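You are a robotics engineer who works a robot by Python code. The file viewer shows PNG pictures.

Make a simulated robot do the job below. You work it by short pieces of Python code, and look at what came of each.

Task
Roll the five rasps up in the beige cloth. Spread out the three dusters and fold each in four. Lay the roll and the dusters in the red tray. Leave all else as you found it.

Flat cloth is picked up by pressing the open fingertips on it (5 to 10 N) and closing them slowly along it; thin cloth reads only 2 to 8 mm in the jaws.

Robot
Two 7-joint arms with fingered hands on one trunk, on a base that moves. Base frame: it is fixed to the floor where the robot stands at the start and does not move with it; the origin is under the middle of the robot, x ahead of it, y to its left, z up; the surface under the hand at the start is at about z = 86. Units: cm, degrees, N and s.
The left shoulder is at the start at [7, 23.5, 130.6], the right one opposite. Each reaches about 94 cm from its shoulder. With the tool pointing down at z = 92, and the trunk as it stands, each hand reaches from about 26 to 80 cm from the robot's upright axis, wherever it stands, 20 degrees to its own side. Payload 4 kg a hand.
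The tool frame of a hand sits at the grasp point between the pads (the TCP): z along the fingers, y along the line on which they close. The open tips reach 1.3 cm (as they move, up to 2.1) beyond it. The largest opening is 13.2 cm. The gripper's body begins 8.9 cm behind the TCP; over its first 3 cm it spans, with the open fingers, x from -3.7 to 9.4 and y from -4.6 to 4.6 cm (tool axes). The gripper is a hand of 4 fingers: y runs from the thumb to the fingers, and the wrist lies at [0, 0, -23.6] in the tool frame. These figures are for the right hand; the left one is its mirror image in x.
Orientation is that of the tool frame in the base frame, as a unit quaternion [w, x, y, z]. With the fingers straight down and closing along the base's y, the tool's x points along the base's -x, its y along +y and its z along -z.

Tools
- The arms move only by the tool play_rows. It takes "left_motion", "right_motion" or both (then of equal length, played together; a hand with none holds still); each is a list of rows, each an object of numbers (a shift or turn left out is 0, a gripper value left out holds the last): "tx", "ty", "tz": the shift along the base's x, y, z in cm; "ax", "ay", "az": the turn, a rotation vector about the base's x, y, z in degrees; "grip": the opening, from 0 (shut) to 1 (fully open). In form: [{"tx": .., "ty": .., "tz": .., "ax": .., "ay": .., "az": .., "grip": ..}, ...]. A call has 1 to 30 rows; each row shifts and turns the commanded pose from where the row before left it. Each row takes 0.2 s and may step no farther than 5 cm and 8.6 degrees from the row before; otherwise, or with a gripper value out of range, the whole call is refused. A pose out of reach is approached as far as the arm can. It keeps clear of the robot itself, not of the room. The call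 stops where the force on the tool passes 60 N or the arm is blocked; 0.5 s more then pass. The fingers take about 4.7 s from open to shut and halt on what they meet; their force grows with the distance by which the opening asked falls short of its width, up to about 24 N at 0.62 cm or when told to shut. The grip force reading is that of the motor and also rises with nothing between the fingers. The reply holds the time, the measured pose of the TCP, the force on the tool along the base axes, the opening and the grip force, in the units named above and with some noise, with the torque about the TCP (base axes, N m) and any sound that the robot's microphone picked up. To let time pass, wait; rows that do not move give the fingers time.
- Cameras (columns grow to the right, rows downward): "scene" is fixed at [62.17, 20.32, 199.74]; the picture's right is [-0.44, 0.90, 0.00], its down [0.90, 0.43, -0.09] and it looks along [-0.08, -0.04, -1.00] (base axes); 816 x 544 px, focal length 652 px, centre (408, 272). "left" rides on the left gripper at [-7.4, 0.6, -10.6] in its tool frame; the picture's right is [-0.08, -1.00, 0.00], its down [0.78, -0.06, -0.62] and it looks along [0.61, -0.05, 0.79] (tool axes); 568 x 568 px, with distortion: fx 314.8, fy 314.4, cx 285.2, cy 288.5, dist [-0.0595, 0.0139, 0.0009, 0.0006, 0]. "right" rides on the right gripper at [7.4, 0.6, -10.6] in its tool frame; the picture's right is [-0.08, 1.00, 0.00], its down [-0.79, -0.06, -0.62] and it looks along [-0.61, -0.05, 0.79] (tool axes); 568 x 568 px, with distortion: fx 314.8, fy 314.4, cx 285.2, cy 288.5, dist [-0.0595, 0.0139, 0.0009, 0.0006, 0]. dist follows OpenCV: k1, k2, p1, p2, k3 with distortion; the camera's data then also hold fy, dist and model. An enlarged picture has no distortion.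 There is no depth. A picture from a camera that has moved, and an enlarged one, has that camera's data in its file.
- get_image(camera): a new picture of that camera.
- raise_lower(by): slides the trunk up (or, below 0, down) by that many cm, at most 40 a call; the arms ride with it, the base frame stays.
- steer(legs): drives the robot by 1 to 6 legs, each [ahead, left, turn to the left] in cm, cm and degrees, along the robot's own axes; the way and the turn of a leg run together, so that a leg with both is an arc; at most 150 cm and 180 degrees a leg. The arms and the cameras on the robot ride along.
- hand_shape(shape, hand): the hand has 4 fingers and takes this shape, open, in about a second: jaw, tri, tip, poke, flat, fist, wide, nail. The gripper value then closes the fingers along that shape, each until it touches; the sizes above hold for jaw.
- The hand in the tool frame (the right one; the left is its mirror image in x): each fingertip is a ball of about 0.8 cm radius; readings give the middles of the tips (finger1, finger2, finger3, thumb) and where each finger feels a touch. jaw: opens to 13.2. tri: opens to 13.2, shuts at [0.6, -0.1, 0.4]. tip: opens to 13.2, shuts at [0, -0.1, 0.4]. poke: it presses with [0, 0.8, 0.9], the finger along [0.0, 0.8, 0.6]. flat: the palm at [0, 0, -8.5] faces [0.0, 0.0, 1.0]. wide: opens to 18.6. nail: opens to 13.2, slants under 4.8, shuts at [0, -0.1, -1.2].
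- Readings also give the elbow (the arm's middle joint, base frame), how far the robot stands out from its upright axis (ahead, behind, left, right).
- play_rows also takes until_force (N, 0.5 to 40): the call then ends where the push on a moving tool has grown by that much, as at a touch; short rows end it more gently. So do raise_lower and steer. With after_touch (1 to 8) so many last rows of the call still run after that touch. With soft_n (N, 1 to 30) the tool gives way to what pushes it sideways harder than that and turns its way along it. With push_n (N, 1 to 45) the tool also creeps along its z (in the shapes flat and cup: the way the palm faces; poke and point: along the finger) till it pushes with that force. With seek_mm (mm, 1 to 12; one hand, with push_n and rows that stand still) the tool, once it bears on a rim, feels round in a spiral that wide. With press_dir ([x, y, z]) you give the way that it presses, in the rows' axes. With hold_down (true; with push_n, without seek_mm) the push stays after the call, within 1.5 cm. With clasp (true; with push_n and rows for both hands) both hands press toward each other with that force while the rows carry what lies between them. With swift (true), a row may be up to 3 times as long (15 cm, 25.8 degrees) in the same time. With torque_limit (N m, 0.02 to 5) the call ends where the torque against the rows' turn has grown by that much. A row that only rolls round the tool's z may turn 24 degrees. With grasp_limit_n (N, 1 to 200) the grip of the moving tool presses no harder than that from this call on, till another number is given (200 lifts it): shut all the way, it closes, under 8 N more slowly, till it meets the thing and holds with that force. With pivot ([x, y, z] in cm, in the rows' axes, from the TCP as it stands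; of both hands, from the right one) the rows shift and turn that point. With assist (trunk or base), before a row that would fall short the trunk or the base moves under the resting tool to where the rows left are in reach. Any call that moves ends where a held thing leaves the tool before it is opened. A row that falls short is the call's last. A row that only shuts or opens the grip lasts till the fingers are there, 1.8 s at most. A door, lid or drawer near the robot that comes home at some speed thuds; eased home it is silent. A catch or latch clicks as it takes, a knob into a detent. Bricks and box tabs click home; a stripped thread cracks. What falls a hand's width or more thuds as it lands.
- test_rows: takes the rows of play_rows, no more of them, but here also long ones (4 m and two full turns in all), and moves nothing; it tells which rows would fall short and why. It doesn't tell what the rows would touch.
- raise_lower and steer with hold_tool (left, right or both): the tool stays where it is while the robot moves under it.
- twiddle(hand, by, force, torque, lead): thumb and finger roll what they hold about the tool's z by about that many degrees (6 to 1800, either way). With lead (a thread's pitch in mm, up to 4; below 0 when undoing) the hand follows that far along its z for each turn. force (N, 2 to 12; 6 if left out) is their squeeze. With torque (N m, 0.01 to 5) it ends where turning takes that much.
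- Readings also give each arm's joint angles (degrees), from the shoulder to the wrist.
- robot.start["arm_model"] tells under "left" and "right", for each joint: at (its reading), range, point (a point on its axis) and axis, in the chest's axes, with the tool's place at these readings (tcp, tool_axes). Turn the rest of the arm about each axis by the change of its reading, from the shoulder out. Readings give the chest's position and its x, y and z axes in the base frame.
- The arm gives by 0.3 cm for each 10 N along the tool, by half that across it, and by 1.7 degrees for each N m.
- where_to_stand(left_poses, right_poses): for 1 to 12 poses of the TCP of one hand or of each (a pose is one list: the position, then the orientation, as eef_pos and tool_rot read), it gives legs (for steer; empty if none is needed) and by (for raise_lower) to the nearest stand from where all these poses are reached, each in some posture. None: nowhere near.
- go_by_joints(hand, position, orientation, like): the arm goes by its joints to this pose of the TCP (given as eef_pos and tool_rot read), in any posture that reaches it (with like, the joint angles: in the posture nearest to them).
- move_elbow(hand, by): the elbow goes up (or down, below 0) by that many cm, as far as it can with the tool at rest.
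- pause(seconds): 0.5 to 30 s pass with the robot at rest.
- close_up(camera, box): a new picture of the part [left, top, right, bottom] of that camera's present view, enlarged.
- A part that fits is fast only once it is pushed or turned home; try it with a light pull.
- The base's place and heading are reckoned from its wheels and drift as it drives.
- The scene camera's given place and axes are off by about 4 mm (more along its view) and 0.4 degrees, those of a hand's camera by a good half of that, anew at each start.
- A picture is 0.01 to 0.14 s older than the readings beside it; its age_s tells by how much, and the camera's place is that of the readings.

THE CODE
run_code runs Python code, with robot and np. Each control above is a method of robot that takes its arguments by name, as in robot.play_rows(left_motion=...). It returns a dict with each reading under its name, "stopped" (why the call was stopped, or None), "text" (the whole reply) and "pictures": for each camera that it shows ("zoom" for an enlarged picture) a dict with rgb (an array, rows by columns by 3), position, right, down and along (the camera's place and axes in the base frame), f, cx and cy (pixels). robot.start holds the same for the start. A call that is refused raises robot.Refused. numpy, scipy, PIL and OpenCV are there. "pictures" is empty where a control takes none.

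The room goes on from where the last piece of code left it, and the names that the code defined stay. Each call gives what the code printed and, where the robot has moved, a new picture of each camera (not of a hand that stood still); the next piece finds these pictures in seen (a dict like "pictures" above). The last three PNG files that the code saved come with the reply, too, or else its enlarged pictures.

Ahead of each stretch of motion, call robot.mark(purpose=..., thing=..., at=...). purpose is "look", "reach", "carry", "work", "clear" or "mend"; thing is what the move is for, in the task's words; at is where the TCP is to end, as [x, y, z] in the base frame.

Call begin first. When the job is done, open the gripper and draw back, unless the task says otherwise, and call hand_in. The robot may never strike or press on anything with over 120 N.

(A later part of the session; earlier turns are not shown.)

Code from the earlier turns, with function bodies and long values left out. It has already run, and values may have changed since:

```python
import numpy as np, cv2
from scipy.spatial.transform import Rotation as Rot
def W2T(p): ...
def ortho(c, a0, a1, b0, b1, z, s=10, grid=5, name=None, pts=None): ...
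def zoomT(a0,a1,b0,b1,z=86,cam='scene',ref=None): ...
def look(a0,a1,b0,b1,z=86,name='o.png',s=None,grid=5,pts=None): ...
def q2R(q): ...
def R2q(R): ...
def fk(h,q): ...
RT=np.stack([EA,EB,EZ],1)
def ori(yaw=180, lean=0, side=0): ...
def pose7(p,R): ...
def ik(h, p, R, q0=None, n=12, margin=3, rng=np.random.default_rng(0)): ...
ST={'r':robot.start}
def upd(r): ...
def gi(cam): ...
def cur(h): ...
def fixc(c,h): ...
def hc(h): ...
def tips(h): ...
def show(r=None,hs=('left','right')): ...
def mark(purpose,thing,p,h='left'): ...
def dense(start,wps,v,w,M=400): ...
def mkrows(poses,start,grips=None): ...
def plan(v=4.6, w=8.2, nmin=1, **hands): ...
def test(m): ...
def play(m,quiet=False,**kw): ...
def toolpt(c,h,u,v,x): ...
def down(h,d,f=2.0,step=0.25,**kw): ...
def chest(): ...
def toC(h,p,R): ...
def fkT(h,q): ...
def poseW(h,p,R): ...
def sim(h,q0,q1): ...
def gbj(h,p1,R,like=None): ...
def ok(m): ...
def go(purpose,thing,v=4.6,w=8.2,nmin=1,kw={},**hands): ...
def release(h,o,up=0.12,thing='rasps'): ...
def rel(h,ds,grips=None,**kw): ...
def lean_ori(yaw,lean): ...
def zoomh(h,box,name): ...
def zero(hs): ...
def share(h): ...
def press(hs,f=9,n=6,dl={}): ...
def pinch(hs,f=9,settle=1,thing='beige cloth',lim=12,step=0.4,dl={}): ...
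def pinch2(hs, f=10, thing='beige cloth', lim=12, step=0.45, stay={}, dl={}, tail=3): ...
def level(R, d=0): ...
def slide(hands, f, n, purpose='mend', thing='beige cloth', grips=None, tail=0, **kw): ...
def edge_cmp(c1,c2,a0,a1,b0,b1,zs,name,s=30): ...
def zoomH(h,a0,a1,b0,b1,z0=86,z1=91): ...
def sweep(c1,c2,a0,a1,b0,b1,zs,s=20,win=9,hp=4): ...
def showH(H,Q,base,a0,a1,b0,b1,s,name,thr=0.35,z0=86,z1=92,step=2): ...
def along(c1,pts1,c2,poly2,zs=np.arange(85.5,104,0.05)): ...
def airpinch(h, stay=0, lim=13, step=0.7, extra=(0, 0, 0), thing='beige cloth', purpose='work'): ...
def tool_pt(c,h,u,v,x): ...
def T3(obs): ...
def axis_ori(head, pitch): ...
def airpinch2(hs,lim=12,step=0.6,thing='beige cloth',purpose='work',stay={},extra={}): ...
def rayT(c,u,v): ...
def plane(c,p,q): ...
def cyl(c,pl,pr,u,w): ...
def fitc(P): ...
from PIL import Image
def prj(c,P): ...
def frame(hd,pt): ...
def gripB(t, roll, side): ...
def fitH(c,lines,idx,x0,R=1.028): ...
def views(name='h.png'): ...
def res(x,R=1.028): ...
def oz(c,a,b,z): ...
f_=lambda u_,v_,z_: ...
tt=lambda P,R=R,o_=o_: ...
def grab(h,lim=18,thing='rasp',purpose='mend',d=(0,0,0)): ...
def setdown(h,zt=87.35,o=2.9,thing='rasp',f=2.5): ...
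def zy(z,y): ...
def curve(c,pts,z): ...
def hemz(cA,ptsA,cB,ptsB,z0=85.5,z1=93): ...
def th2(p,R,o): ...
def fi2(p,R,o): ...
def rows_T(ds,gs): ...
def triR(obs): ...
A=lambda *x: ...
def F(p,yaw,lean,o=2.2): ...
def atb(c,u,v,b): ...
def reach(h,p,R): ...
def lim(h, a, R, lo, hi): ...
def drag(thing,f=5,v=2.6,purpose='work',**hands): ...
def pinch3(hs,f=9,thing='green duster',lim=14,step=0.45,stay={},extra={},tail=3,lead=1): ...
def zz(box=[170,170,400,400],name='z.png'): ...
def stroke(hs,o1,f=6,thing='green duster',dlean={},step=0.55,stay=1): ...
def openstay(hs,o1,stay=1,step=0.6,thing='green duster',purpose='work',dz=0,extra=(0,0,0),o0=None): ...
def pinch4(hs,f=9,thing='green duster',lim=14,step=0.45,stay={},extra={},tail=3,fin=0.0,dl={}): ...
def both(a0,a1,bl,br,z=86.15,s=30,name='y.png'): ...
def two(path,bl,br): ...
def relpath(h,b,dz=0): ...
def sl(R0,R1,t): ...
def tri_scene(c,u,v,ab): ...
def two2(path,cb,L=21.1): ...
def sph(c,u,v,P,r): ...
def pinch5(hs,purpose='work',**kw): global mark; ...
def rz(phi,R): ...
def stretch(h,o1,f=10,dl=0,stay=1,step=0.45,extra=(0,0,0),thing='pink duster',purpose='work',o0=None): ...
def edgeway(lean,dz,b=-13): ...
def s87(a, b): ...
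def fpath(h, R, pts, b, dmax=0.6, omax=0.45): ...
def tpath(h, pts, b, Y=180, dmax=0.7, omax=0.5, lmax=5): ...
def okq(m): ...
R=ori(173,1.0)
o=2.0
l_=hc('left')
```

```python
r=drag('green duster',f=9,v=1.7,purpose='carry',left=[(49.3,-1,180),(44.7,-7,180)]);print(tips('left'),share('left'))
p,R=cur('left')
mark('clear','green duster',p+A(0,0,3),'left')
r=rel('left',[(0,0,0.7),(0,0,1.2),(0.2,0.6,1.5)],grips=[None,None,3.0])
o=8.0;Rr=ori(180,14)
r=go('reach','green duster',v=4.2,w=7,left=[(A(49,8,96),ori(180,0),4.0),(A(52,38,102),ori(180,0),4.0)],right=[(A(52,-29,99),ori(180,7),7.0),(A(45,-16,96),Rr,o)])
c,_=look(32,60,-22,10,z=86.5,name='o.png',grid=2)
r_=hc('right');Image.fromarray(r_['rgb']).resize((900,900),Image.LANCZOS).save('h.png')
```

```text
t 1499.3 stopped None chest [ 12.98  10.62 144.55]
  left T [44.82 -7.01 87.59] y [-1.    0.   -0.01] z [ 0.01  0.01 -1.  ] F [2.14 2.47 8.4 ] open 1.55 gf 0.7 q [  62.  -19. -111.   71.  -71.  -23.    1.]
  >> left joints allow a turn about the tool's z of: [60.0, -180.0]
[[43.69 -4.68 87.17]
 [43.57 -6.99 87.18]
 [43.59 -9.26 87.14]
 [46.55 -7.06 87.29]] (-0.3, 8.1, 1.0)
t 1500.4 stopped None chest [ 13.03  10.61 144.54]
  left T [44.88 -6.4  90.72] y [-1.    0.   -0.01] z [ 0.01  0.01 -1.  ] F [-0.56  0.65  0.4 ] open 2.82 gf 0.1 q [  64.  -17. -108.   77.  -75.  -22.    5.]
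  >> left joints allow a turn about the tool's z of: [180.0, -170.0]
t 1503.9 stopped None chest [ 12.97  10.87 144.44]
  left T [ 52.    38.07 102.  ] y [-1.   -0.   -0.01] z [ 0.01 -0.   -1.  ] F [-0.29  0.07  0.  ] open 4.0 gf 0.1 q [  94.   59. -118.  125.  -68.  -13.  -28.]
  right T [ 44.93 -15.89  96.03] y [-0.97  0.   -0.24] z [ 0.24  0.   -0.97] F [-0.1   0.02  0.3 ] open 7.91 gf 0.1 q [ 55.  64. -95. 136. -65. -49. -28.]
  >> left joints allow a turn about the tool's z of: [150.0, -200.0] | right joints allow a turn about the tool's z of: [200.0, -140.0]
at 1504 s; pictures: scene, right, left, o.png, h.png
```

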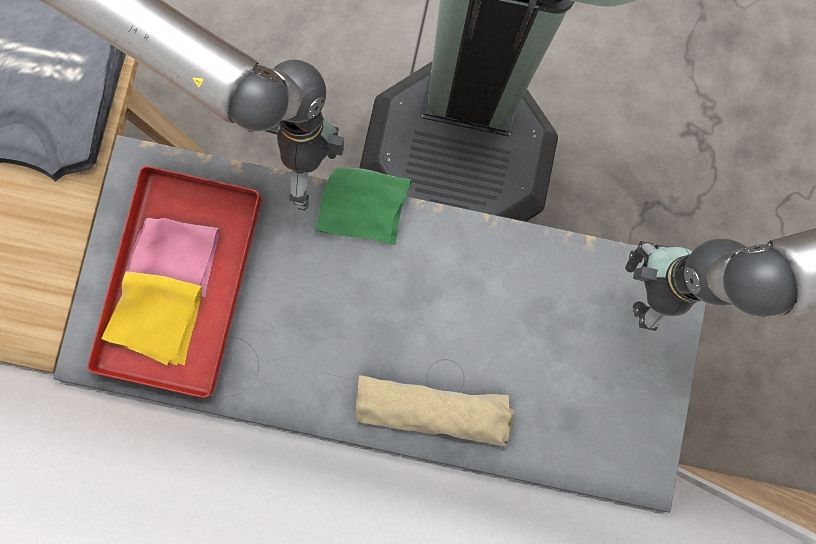

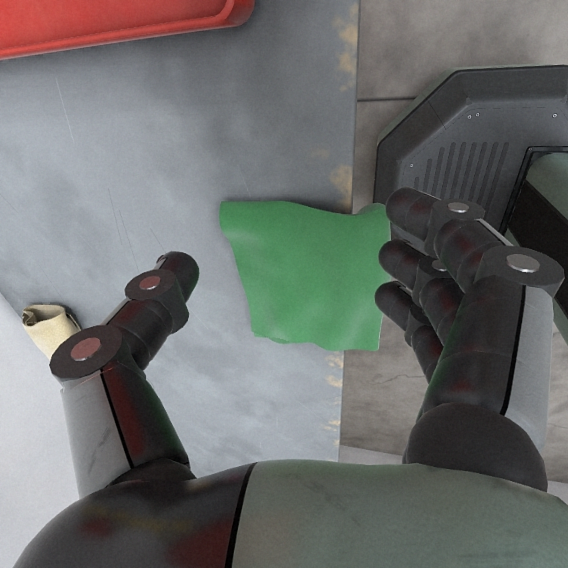

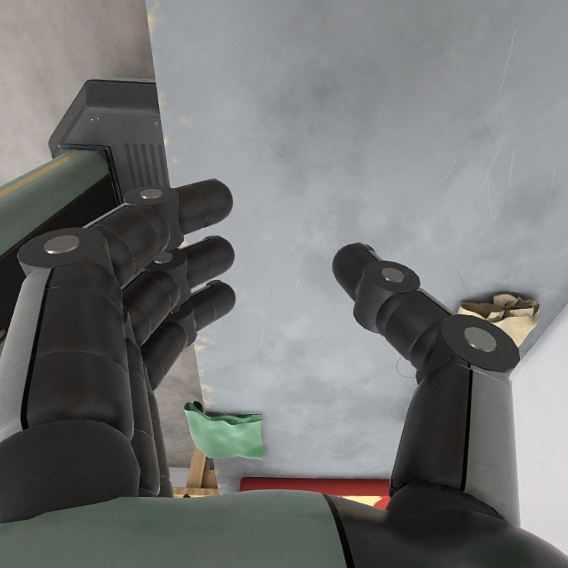

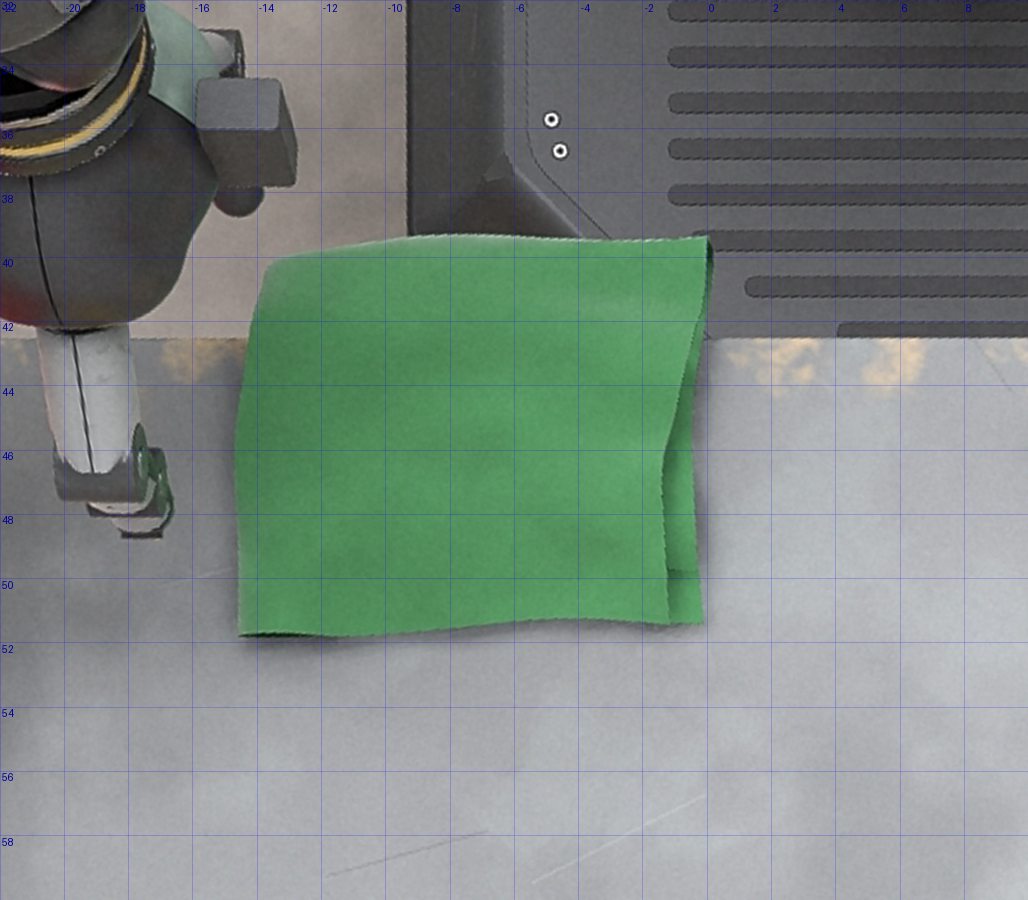

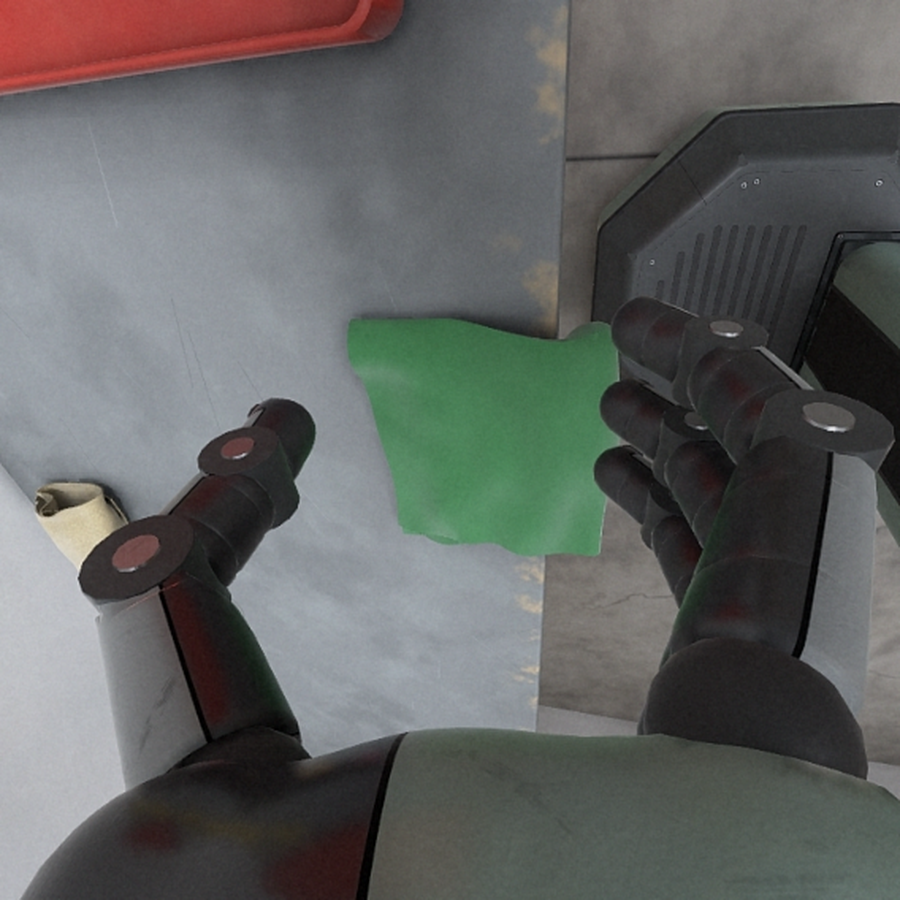

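```python
import inspect
look(30,90,-55,30,name='o1.png')
look(34,58,-20,6,name='o2.png',grid=2)
print(cur('right'),tips('right'),ST['r']['right_opening'])
print({k:v for k,v in ST['r'].items() if k not in('text','pictures')})
r_=hc('right');Image.fromarray(r_['rgb']).resize((900,900)).save('h.png')
```

```text
(array([ 44.93, -15.89,  96.03]), array([[-0.  , -0.97,  0.24],
       [-1.  ,  0.  ,  0.  ],
       [-0.  , -0.24, -0.97]])) [[ 40.41 -18.1   94.37]
 [ 40.45 -15.91  94.33]
 [ 40.44 -13.52  94.42]
 [ 49.91 -15.85  96.81]] 7.91
{'stopped': None, 'time_s': 1503.9, 'left_eef_pos': [40.57, 50.47, 102.0], 'left_tool_rot': [-0.002, 0.786, -0.618, 0.002], 'left_force': [-0.3, 0.0, 0.0], 'left_wrist_torque': [0.01, -0.03, 0.01], 'left_opening': 4.0, 'left_grasp_force': 0.1, 'left_shape': 'jaw', 'left_fingertips': [[-2.19, 2.77, 0.5], [0.04, 2.85, 0.51], [2.27, 2.82, 0.46], [-0.01, -3.05, 0.4]], 'left_joint angles': [93.8, 59.2, -118.2, 124.8, -67.8, -12.7, -27.5], 'left_elbow': [23.7, 70.5, 144.29], 'right_eef_pos': [46.77, -3.08, 96.38], 'right_tool_rot': [-0.096, 0.779, -0.615, 0.074], 'right_force': [-0.1, 0.0, 0.3], 'right_wrist_torque': [0.0, -0.03, -0.01], 'right_opening': 7.91, 'right_grasp_force': 0.1, 'right_shape': 'jaw', 'right_fingertips': [[2.23, 4.78, 0.52], [0.04, 4.76, 0.57], [-2.35, 4.76, 0.49], [-0.06, -5.02, 0.44]], 'right_joint angles': [55.0, 64.3, -95.3, 136.1, -65.1, -49.4, -28.2], 'right_elbow': [43.42, -33.21, 134.02], "left joints allow a turn about the tool's z of": [150.0, -200.0], "right joints allow a turn about the tool's z of": [200.0, -140.0], 'trunk travel left (down, up)': [-92.5, 1.5], 'robot x, y, heading': [9.81, 13.61, 13.6], 'stands out': [46.0, 29.0, 60.0, 60.0], 'chest position': [10.05, 13.62, 144.44], 'chest axes': [[0.9709, 0.2396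, -0.0026], [-0.2396, 0.9709, 0.0002], [0.0025, 0.0004, 1.0]]}
at 1504 s; pictures: o1.png, o2.png, h.png
```

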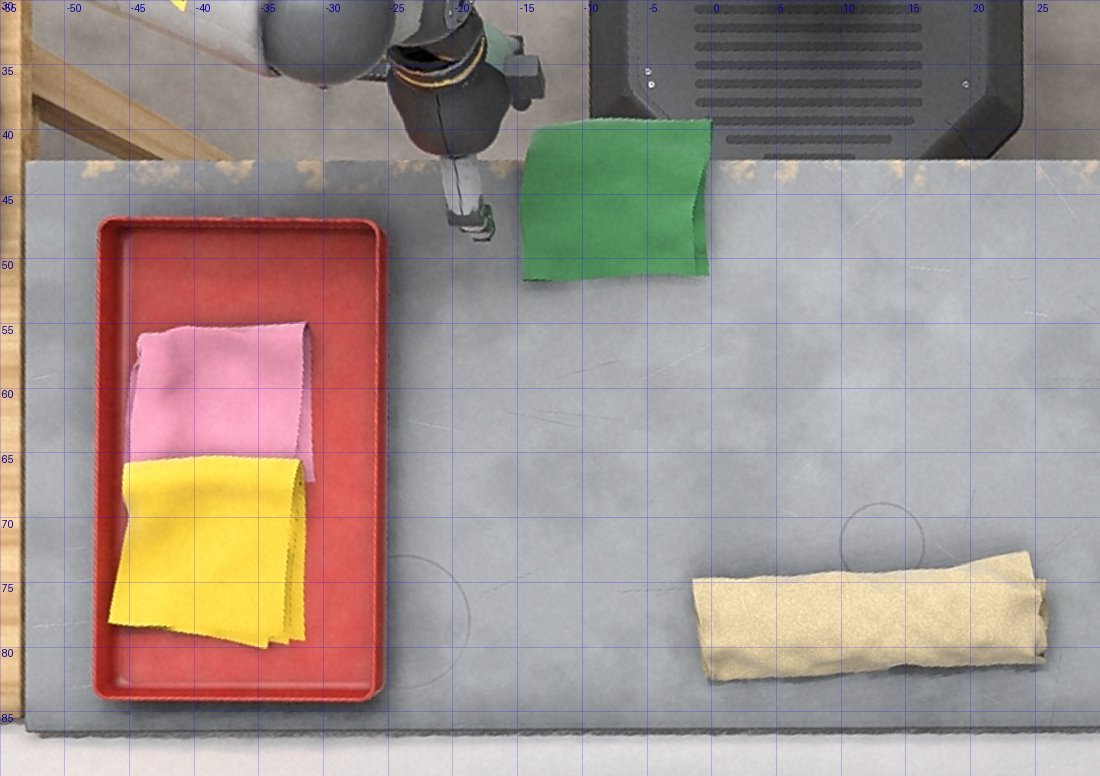

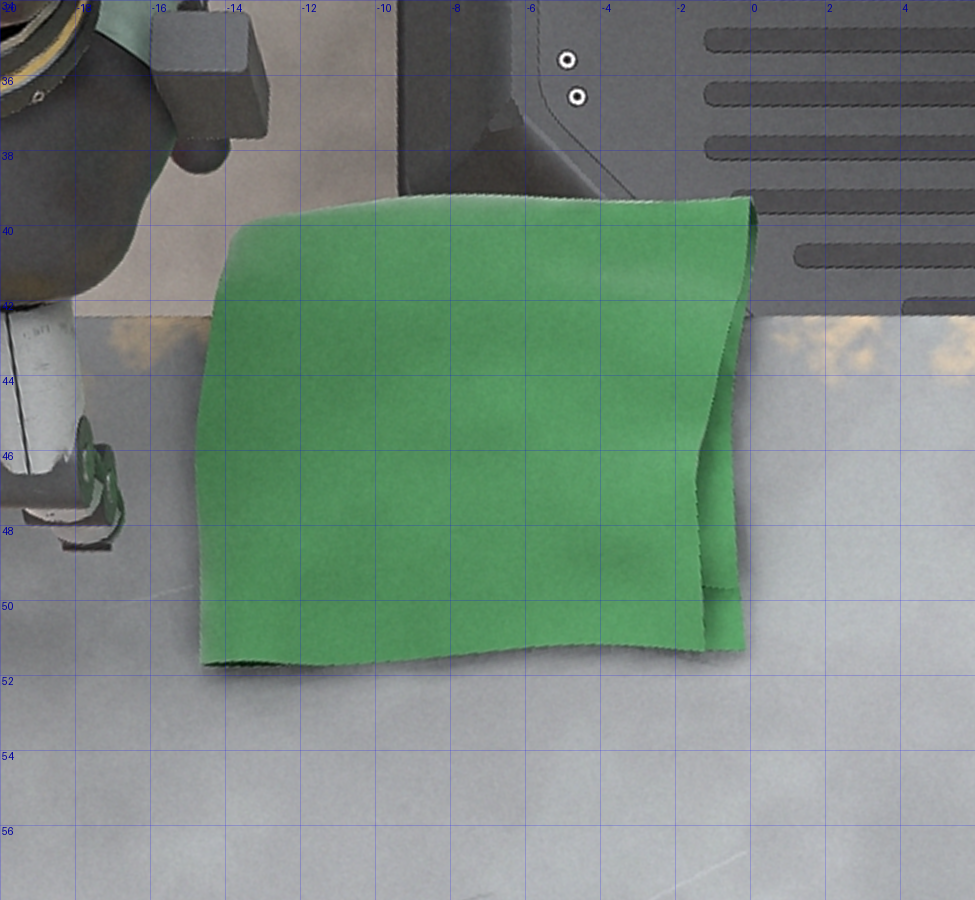

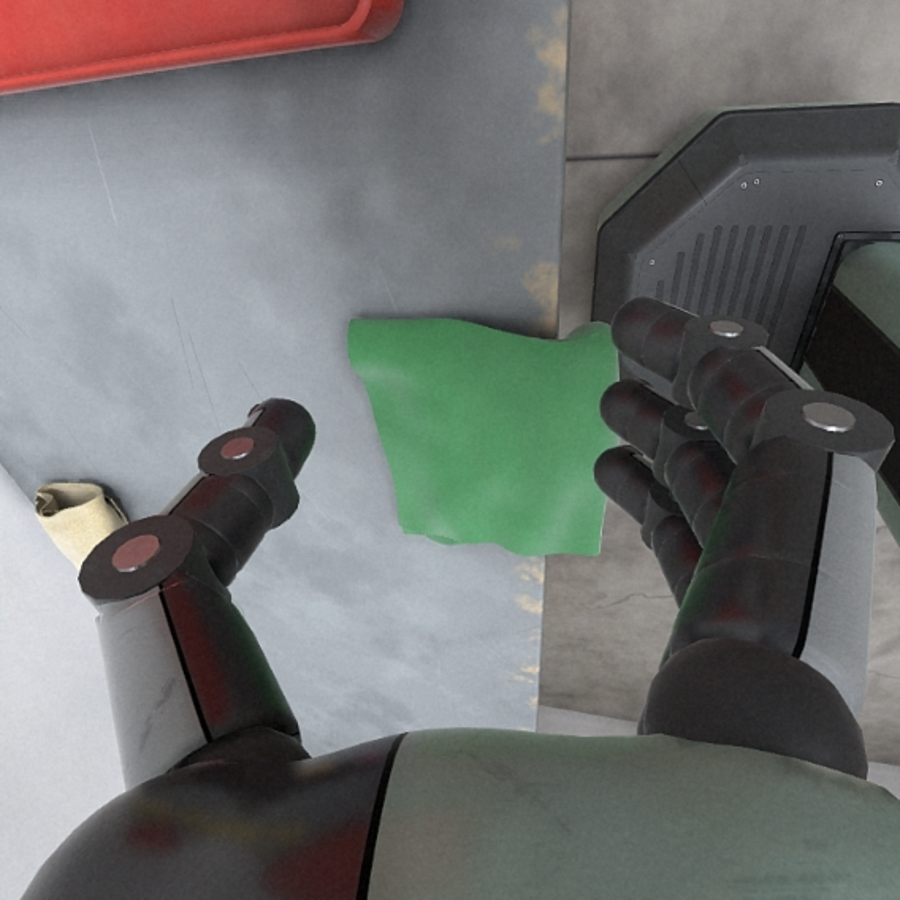

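```python
def chain(h,wps):
    # wps list of (pos,R): long rows for test_rows
    p,R=cur(h);rows=[]
    for q,Q in wps:
        d=RT@(np.array(q)-p);a=RT@np.degrees(Rot.from_matrix(Q@R.T).as_rotvec())
        rows.append(dict(tx=d[0],ty=d[1],tz=d[2],ax=a[0],ay=a[1],az=a[2]));p,R=np.array(q,float),Q
    return robot.test_rows(**{h+'_motion':rows})['text']
for L in [36,33,30,27]:
  for b in [-7.5,-8.5]:
    R=ori(180,L)
    wps=[(fi2(A(37,b,90),R,9.2),R),(fi2(A(37.2,b,82.4),R,9.2),R),(fi2(A(39.6,b,82.6),R,9.0),R),(fi2(A(40.3,b,84.2),R,5.6),R),(fi2(A(40.9,b,86.5),R,1.3),R),
         (A(43,b,90.5),R),(A(46,b-1,96),ori(180,min(L,28))),(A(50,b-5,101),ori(180,25)),(A(60,-30,101),ori(180,30)),(A(62,-38.2,98.5),ori(180,35)),(A(56,-38.2,91.3),ori(180,24))]
    print(L,b,chain('right',wps)[:300])
    print('  thumb',[(p+Q@np.array([0,-(o/2+0.95),0.4])).round(1)[[0,2]].tolist() for (p,Q),o in zip(wps[:5],[9.2,9.2,9,5.6,1.3])])
```

```text
36 -7.5 right hand would fall short: row 7 (row 7: the arm can't take that pose from this posture; short by 0.5 cm and 1.0 degrees; another posture of the arm reaches the last pose; with assist the robot looks for a place from which the rows are in reach)
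right fingertips at the last pose, as now bent (base
  thumb [[45.8, 96.5], [46.0, 88.9], [48.2, 89.0], [46.2, 88.6], [43.3, 88.4]]
36 -8.5 every row is in reach
right fingertips at the last pose, as now bent (base frame): [[59.3, -25.4, 89.3], [58.8, -23.2, 89.2], [58.2, -21.0, 89.2], [67.4, -21.1, 93.3]]
  thumb [[45.8, 96.5], [46.0, 88.9], [48.2, 89.0], [46.2, 88.6], [43.3, 88.4]]
33 -7.5 right hand would fall short: row 3 (row 3: joint 3 at its end (1 is at the shoulder); short by 1.9 cm and 0.0 degrees; another posture of the arm reaches the last pose; with assist the robot looks for a place from which the rows are in reach)
right fingertips at the last pose, as now bent (base fram
  thumb [[46.1, 96.0], [46.3, 88.4], [48.6, 88.5], [46.4, 88.3], [43.4, 88.2]]
33 -8.5 right hand would fall short: row 2, 3, 4 (row 2: joint 3 at its end (1 is at the shoulder); short by 0.6 cm and 0.0 degrees; another posture of the arm reaches the last pose; with assist the robot looks for a place from which the rows are in reach)
right fingertips at the last pose, as now bent (bas
  thumb [[46.1, 96.0], [46.3, 88.4], [48.6, 88.5], [46.4, 88.3], [43.4, 88.2]]
30 -7.5 right hand would fall short: row 2, 3, 4, 8, 9, 10, 11 (row 2: joint 3 at its end (1 is at the shoulder); short by 1.0 cm and 0.0 degrees; another posture of the arm reaches the last pose; with assist the robot looks for a place from which the rows are in reach)
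right fingertips at the last pose, as
  thumb [[46.4, 95.6], [46.6, 88.0], [48.9, 88.1], [46.6, 88.0], [43.5, 88.1]]
30 -8.5 right hand would fall short: row 2, 3, 4 (row 2: joint 3 at its end (1 is at the shoulder); short by 2.3 cm and 0.0 degrees; another posture of the arm reaches the last pose; with assist the robot looks for a place from which the rows are in reach)
right fingertips at the last pose, as now bent (bas
  thumb [[46.4, 95.6], [46.6, 88.0], [48.9, 88.1], [46.6, 88.0], [43.5, 88.1]]
27 -7.5 right hand would fall short: row 9, 10, 11 (row 9: the arm would meet the robot's body; short by 19.1 cm and 5.0 degrees; another posture of the arm reaches the last pose; with assist the robot looks for a place from which the rows are in reach)
right fingertips at the last pose, as now bent (base f
  thumb [[46.7, 95.1], [46.9, 87.5], [49.1, 87.6], [46.8, 87.6], [43.6, 88.0]]
27 -8.5 right hand would fall short: row 8, 9, 10, 11 (row 8: the arm would meet the robot's body; short by 0.5 cm and 0.0 degrees; another posture of the arm reaches the last pose; with assist the robot looks for a place from which the rows are in reach)
right fingertips at the last pose, as now bent (base
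  thumb [[46.7, 95.1], [46.9, 87.5], [49.1, 87.6], [46.8, 87.6], [43.6, 88.0]]
at 1504 s; pictures: scene
```

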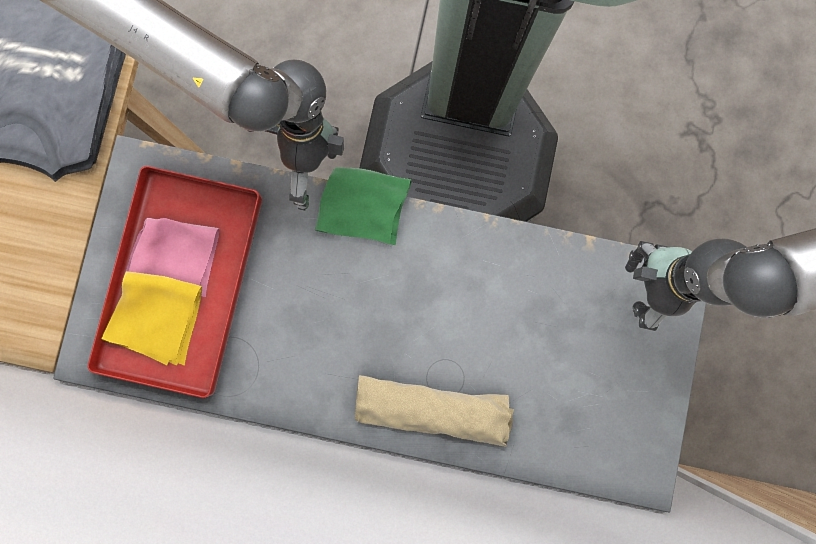

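```python
R=ori(180,36);b=-8.4
wp=[(fi2(A(37.3,b-1,91.0),ori(180,32),8.8),ori(180,32),8.8),(fi2(A(36.9,b,87.5),R,8.8),R,8.8),(fi2(A(37.2,b,82.3),R,8.8),R,8.8)]
m=plan(v=2.5,w=6,right=wp);print(len(m['right_motion']),okq(m))
if okq(m) is True:
    mark('reach','green duster',wp[-1][0],'right');play(m)
    print(tips('right').round(1),ST['r']['right_joint angles'])
    r_=hc('right');Image.fromarray(r_['rgb']).resize((900,900)).save('h.png')
    look(30,58,-22,6,name='o2.png',grid=2)
```

```text
9 True
t 1506.4 stopped None chest [ 12.98  11.06 144.51]
  right T [41.17 -8.29 85.8 ] y [-0.81  0.   -0.58] z [ 0.58 -0.   -0.81] F [0.11 0.9  0.1 ] open 8.6 gf 0.0 q [  62.   16. -146.  118.  -60.  -87.   24.]
  >> right joints allow a turn about the tool's z of: [150.0, -210.0]
[[ 37.2 -10.6  82.4]
 [ 37.3  -8.3  82.3]
 [ 37.2  -5.9  82.3]
 [ 45.7  -8.2  88.6]] [61.6, 15.5, -146.2, 118.2, -60.1, -87.1, 23.6]
at 1506 s; pictures: scene, right, h.png, o2.png
```

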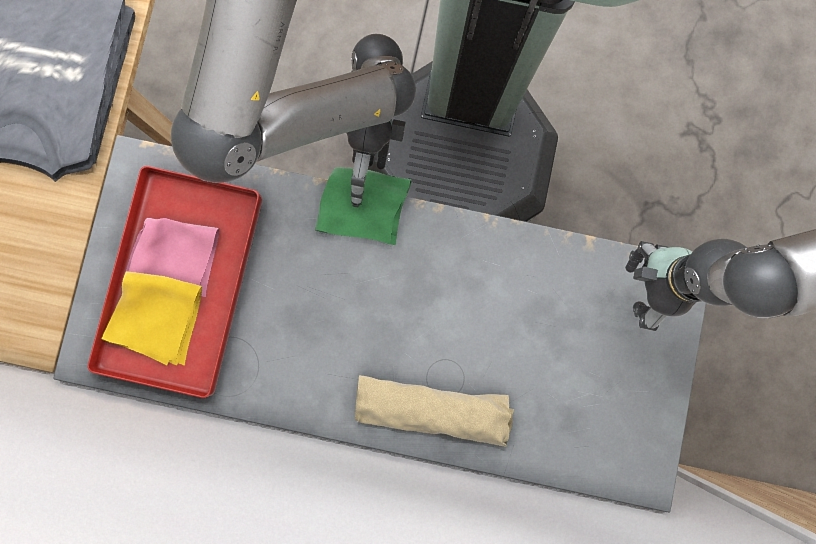

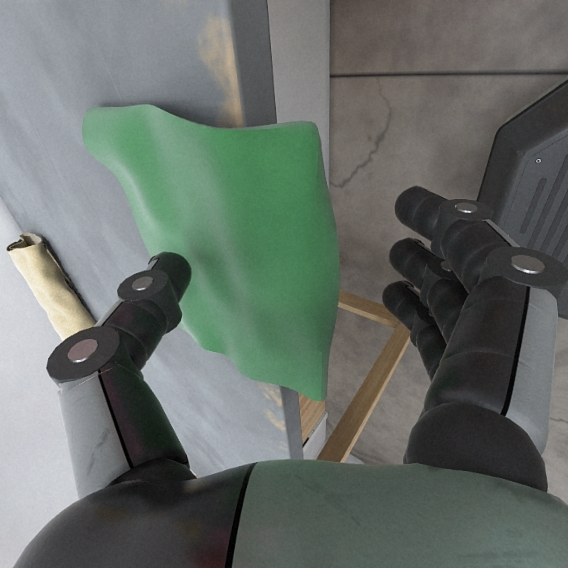

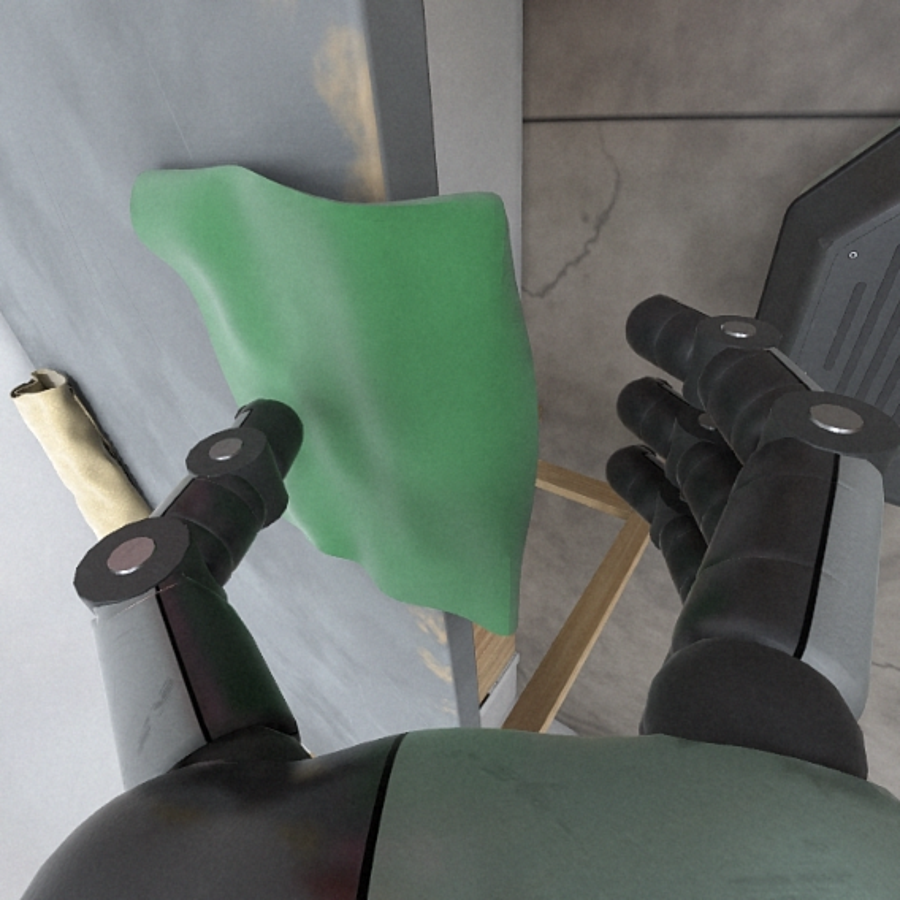

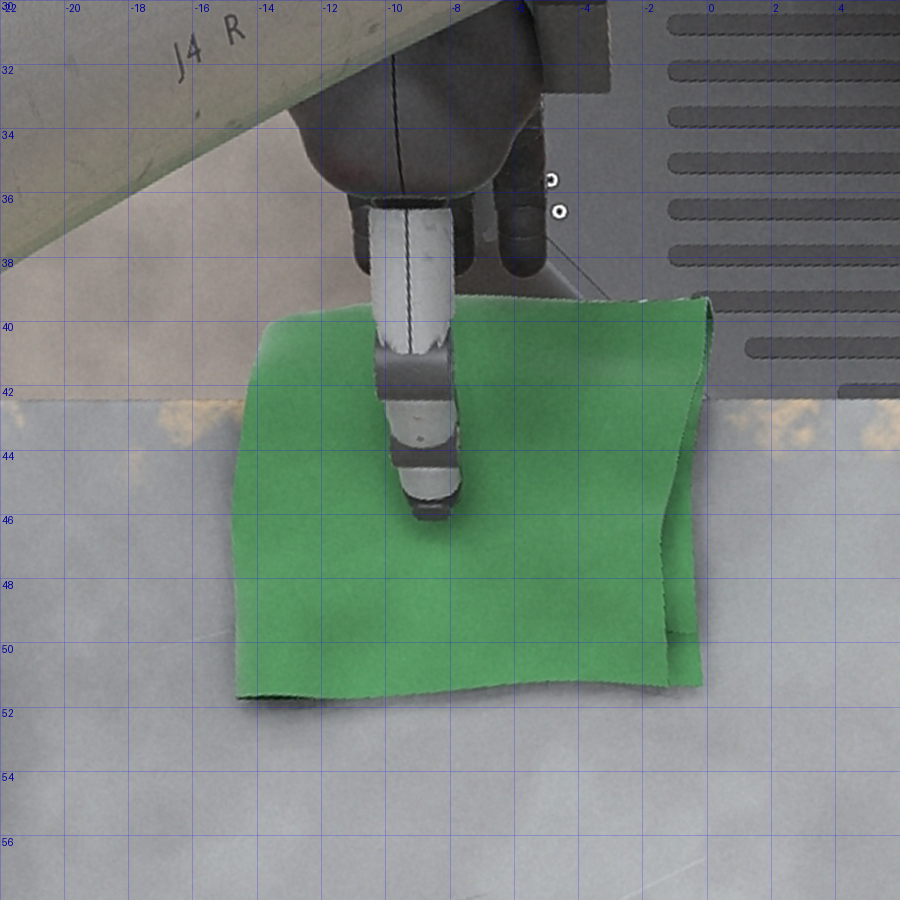

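```python
R=ori(180,36);b=-8.35
m=fpath('right',R,[(39.8,82.6,8.6),(40.5,84.2,5.6),(40.8,85.7,2.6),(41.0,86.5,1.3)],b)
rows=m['right_motion'];print(len(rows),okq(m))
# test the way back too
pe=fi2(A(41.0,b,86.5),R,1.3)
print(chain('right',[(fi2(A(39.8,b,82.6),R,8.6),R),(fi2(A(40.5,b,84.2),R,5.6),R),(pe,R),(pe+A(1.1,0,3.1),R),(A(46,b-1,96),ori(180,30)),(A(50,b-5,101),ori(180,25)),(A(60,-30,101),ori(180,30)),(A(62,-38.2,98.5),ori(180,35)),(A(56,-38.2,91.3),ori(180,24))])[:200])
if okq(m) is True:
    mark('reach','green duster',pe,'right');play(m,grasp_limit_n=6)
    print(tips('right').round(1))
    r_=hc('right');Image.fromarray(r_['rgb']).resize((900,900)).save('h.png')
    look(30,58,-22,6,name='o2.png',grid=2)
```

```text
22 True
every row is in reach
right fingertips at the last pose, as now bent (base frame): [[58.9, -25.6, 89.0], [58.4, -23.4, 88.9], [57.8, -21.2, 89.0], [67.6, -21.1, 93.4]]
t 1511.3 stopped None chest [ 12.99  11.01 144.67]
  right T [41.84 -8.5  87.76] y [-0.81 -0.01 -0.59] z [ 0.59 -0.   -0.81] F [0.26 0.24 0.  ] open 1.6 gf 5.8 q [  59.   22. -138.  120.  -71.  -90.   25.]
  >> right joints allow a turn about the tool's z of: [160.0, -200.0]
[[ 41.  -10.8  86.5]
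 [ 40.9  -8.5  86.4]
 [ 41.   -6.3  86.4]
 [ 43.5  -8.5  88.6]]
at 1512 s; pictures: scene, right, h.png, o2.png
```

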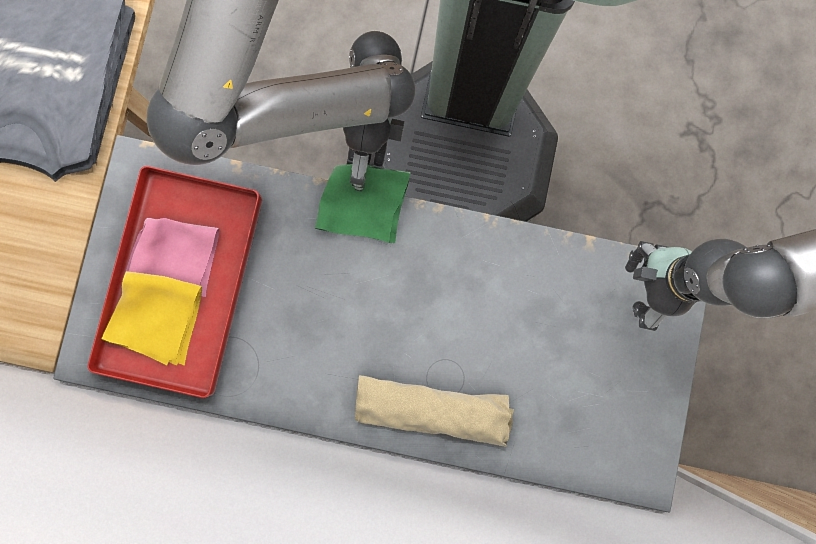

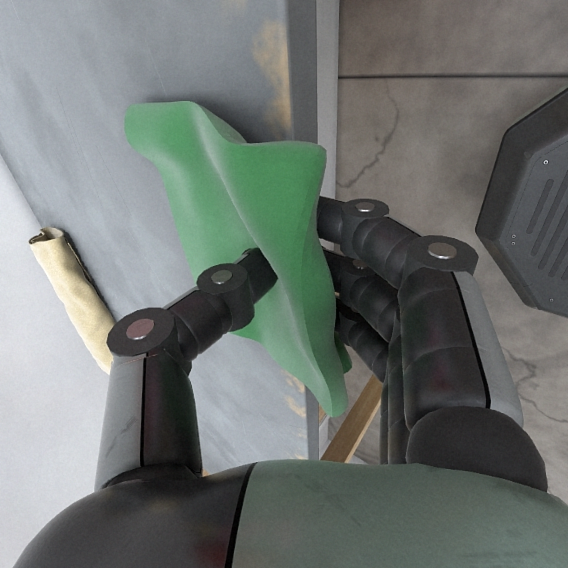

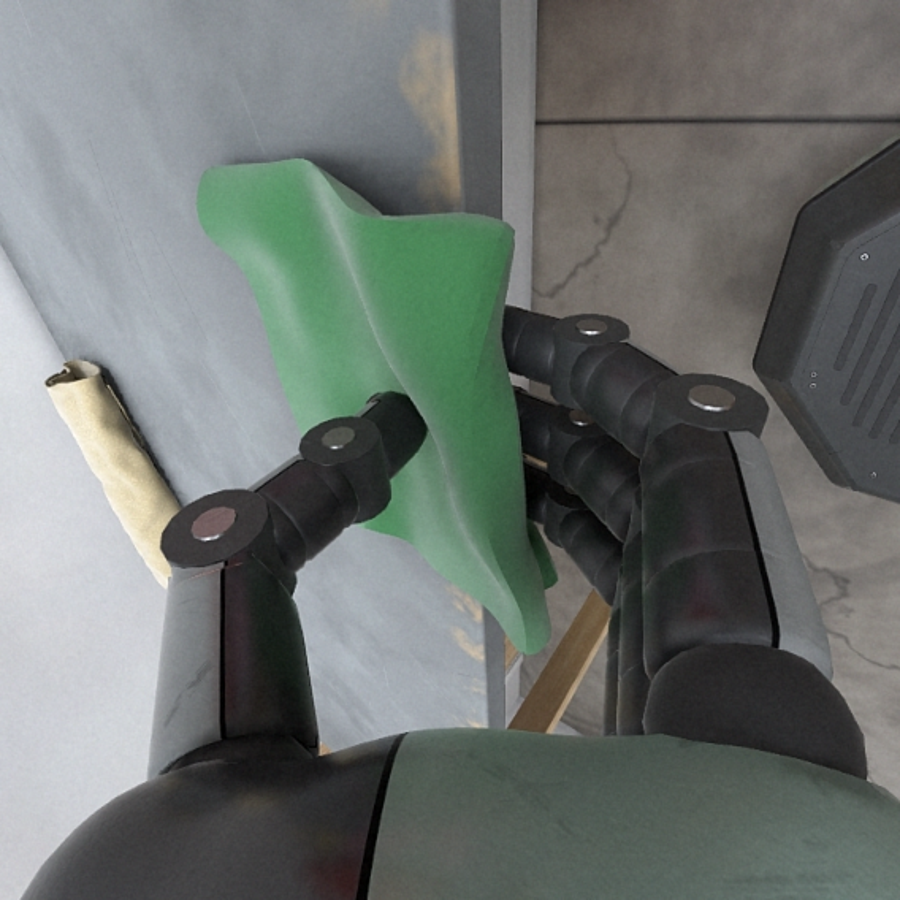

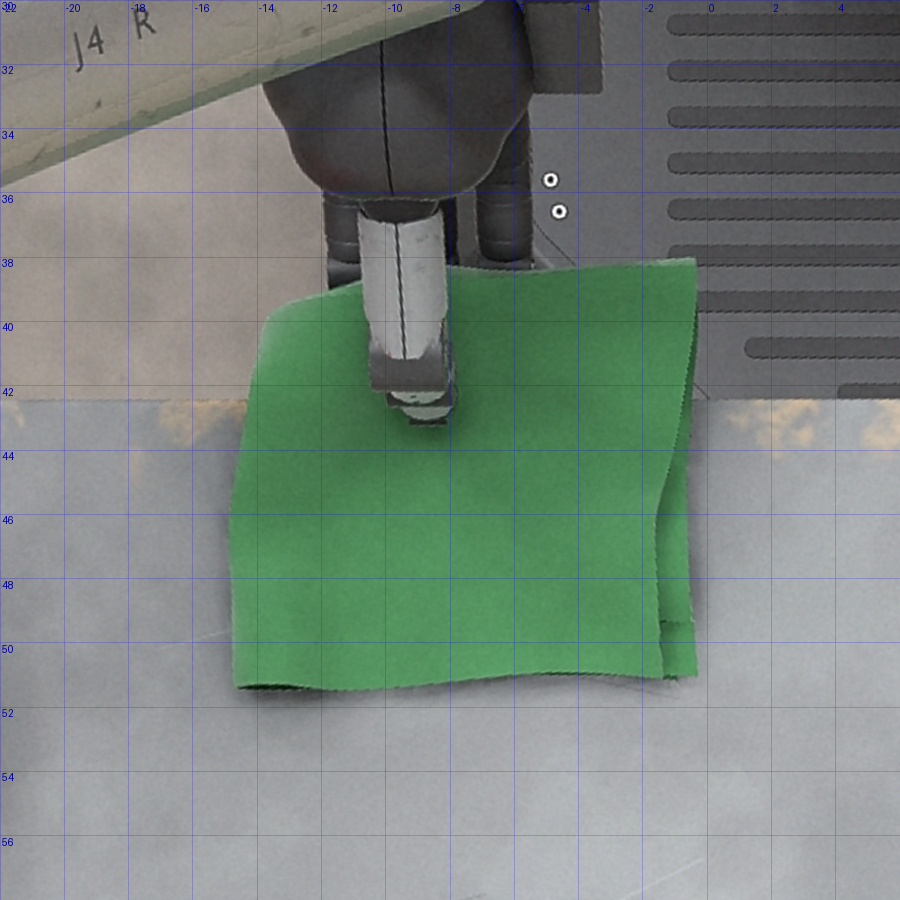

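```python
p,R=cur('right')
mark('reach','green duster',p+A(0.3,0,0.3),'right')
rel('right',[(0.15,0,0.15),(0.15,0,0.15),(0,0,0),(0,0,0),(0,0,0)],[0,0,0,0,0],grasp_limit_n=6)
print(tips('right').round(2))
r_=hc('right');Image.fromarray(r_['rgb']).resize((900,900)).save('h.png')
```

```text
t 1513.3 stopped None chest [ 12.99  11.01 144.67]
  right T [42.18 -8.49 88.06] y [-0.81 -0.01 -0.59] z [ 0.59 -0.   -0.81] F [-0.34 -0.12  0.  ] open 0.77 gf 5.7 q [  59.   22. -138.  121.  -71.  -90.   24.]
  >> left_mean force: [-0.26, 0.41, -0.06] | right_mean force: [-0.29, -0.15, -0.09] | right joints allow a turn about the tool's z of: [160.0, -200.0]
[[ 41.79 -10.74  87.29]
 [ 41.64  -8.49  87.03]
 [ 41.74  -6.22  87.13]
 [ 43.19  -8.56  88.58]]
at 1513 s; pictures: scene, right, h.png
```

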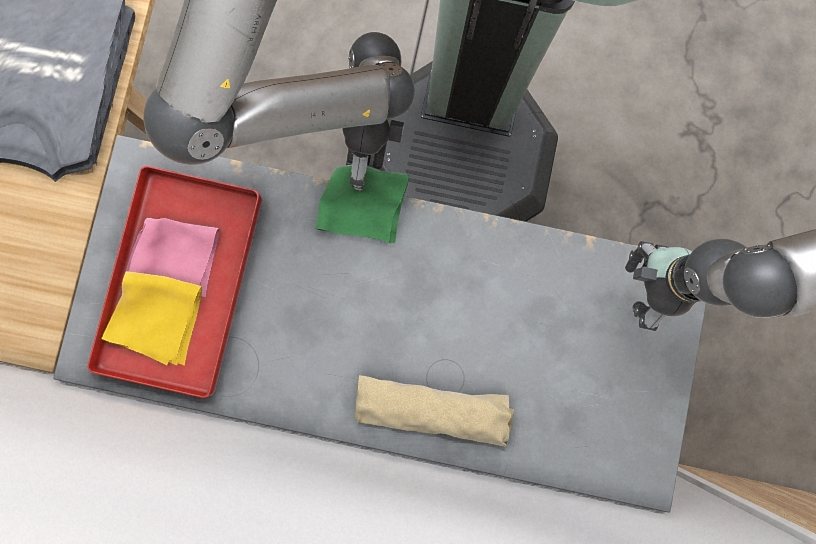

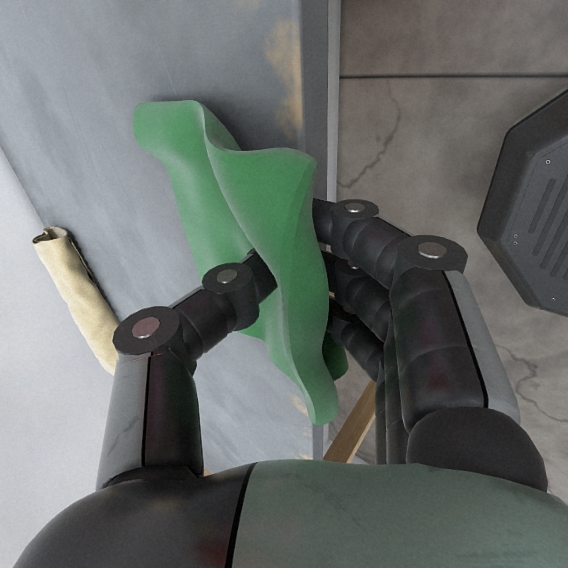

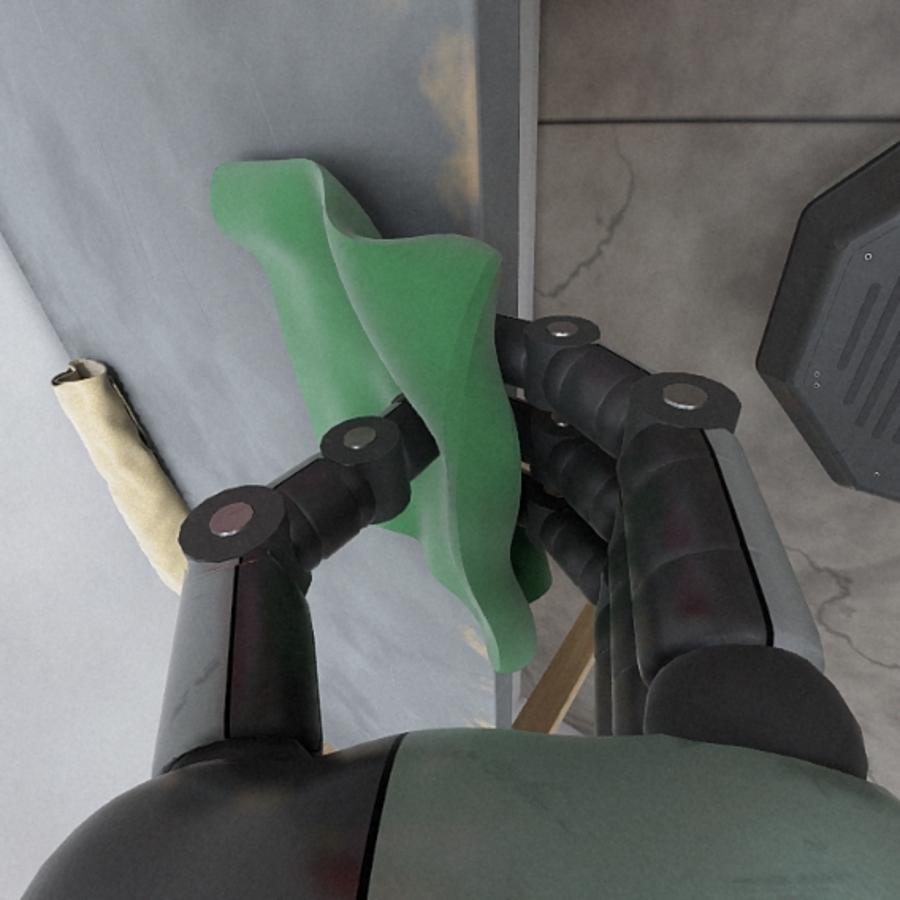

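```python
p,R=cur('right');b=p[1]
wp=[(p+A(0.8,0,2.8),R,None),(A(46,b-0.3,96),ori(180,32),None),(A(50,b-3,101),ori(180,27),None)]
m=plan(v=1.6,w=4,right=wp)
print(len(m['right_motion']),okq(m))
m2=plan(v=2.5,w=5,right=wp+[(A(57,-25,102),ori(180,30),None),(A(62,-38.2,99.5),ori(180,35),None),(A(56,-38.2,91.3),ori(180,24),None)])
print(okq(m2))
if okq(m) is True and okq(m2) is True:
    mark('carry','green duster',wp[-1][0],'right');play(m)
    r_=hc('right');Image.fromarray(r_['rgb']).resize((900,900)).save('h.png')
    look(36,64,-26,2,z=95,name='o2.png',grid=2)
```

```text
12 True
TEST 25 right hand would fall short: row 6, 10, 11, 12, 13, 14, 15, 16, 17, 18, 19, 20 (row 6: the arm can't take that pose from this posture; short by 0.8 cm and 0.0 deg
at 1513 s; pictures: scene
```

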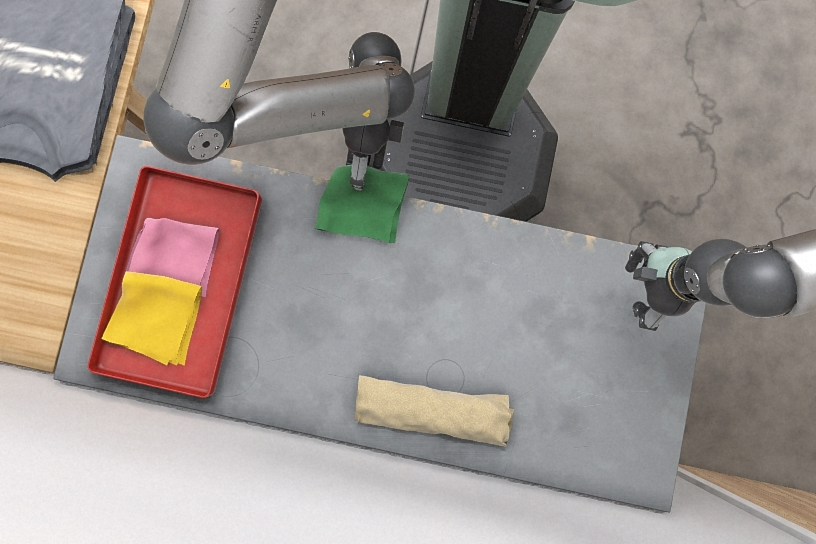

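```python
print(robot.test_rows(**m2)['text'][:900])
res={}
for l1,l2,db1,db2 in [(30,25,-1,-5),(28,22,-1,-5),(26,20,-0.3,-3),(30,25,-2,-8),(32,27,-2,-8),(24,18,-1,-4),(34,30,-3,-9)]:
    wp=[(p+A(0.8,0,2.8),ori(180,35),None),(A(46,b+db1,96),ori(180,l1),None),(A(50,b+db2,101),ori(180,l2),None)]
    m=plan(v=1.6,w=4,right=wp)
    m2=plan(v=2.5,w=5,right=wp+[(A(57,-25,102),ori(180,l2+2),None),(A(62,-38.2,99.5),ori(180,35),None),(A(56,-38.2,91.3),ori(180,24),None)])
    print(l1,l2,db1,db2,okq(m),okq(m2))
```

```text
right hand would fall short: row 6, 10, 11, 12, 13, 14, 15, 16, 17, 18, 19, 20 (row 6: the arm can't take that pose from this posture; short by 0.8 cm and 0.0 degrees; another posture of the arm reaches the last pose; with assist the robot looks for a place from which the rows are in reach)
right fingertips at the last pose, as now bent (base frame): [[62.7, -24.6, 91.0], [62.1, -22.4, 90.8], [61.6, -20.1, 90.9], [63.8, -21.9, 91.9]]
30 25 -1 -5 True True
28 22 -1 -5 True True
26 20 -0.3 -3 True True
30 25 -2 -8 True True
32 27 -2 -8 True True
24 18 -1 -4 True True
34 30 -3 -9 TEST 14 right hand would fall short: row 9, 10, 11, 12, 13 (row 9: joint 3 at its end (1 is at the shoulder); short by 1.3 cm and 1.0 degrees; another posture of the arm  TEST 24 right hand would fall short: row 6, 7, 8, 9, 10, 11, 12, 13, 14, 15, 16, 17, 18, 19 (row 6: joint 3 at its end (1 is at the shoulder); short by 1.4 cm and 1.0 deg
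at 1513 s; pictures: scene
```

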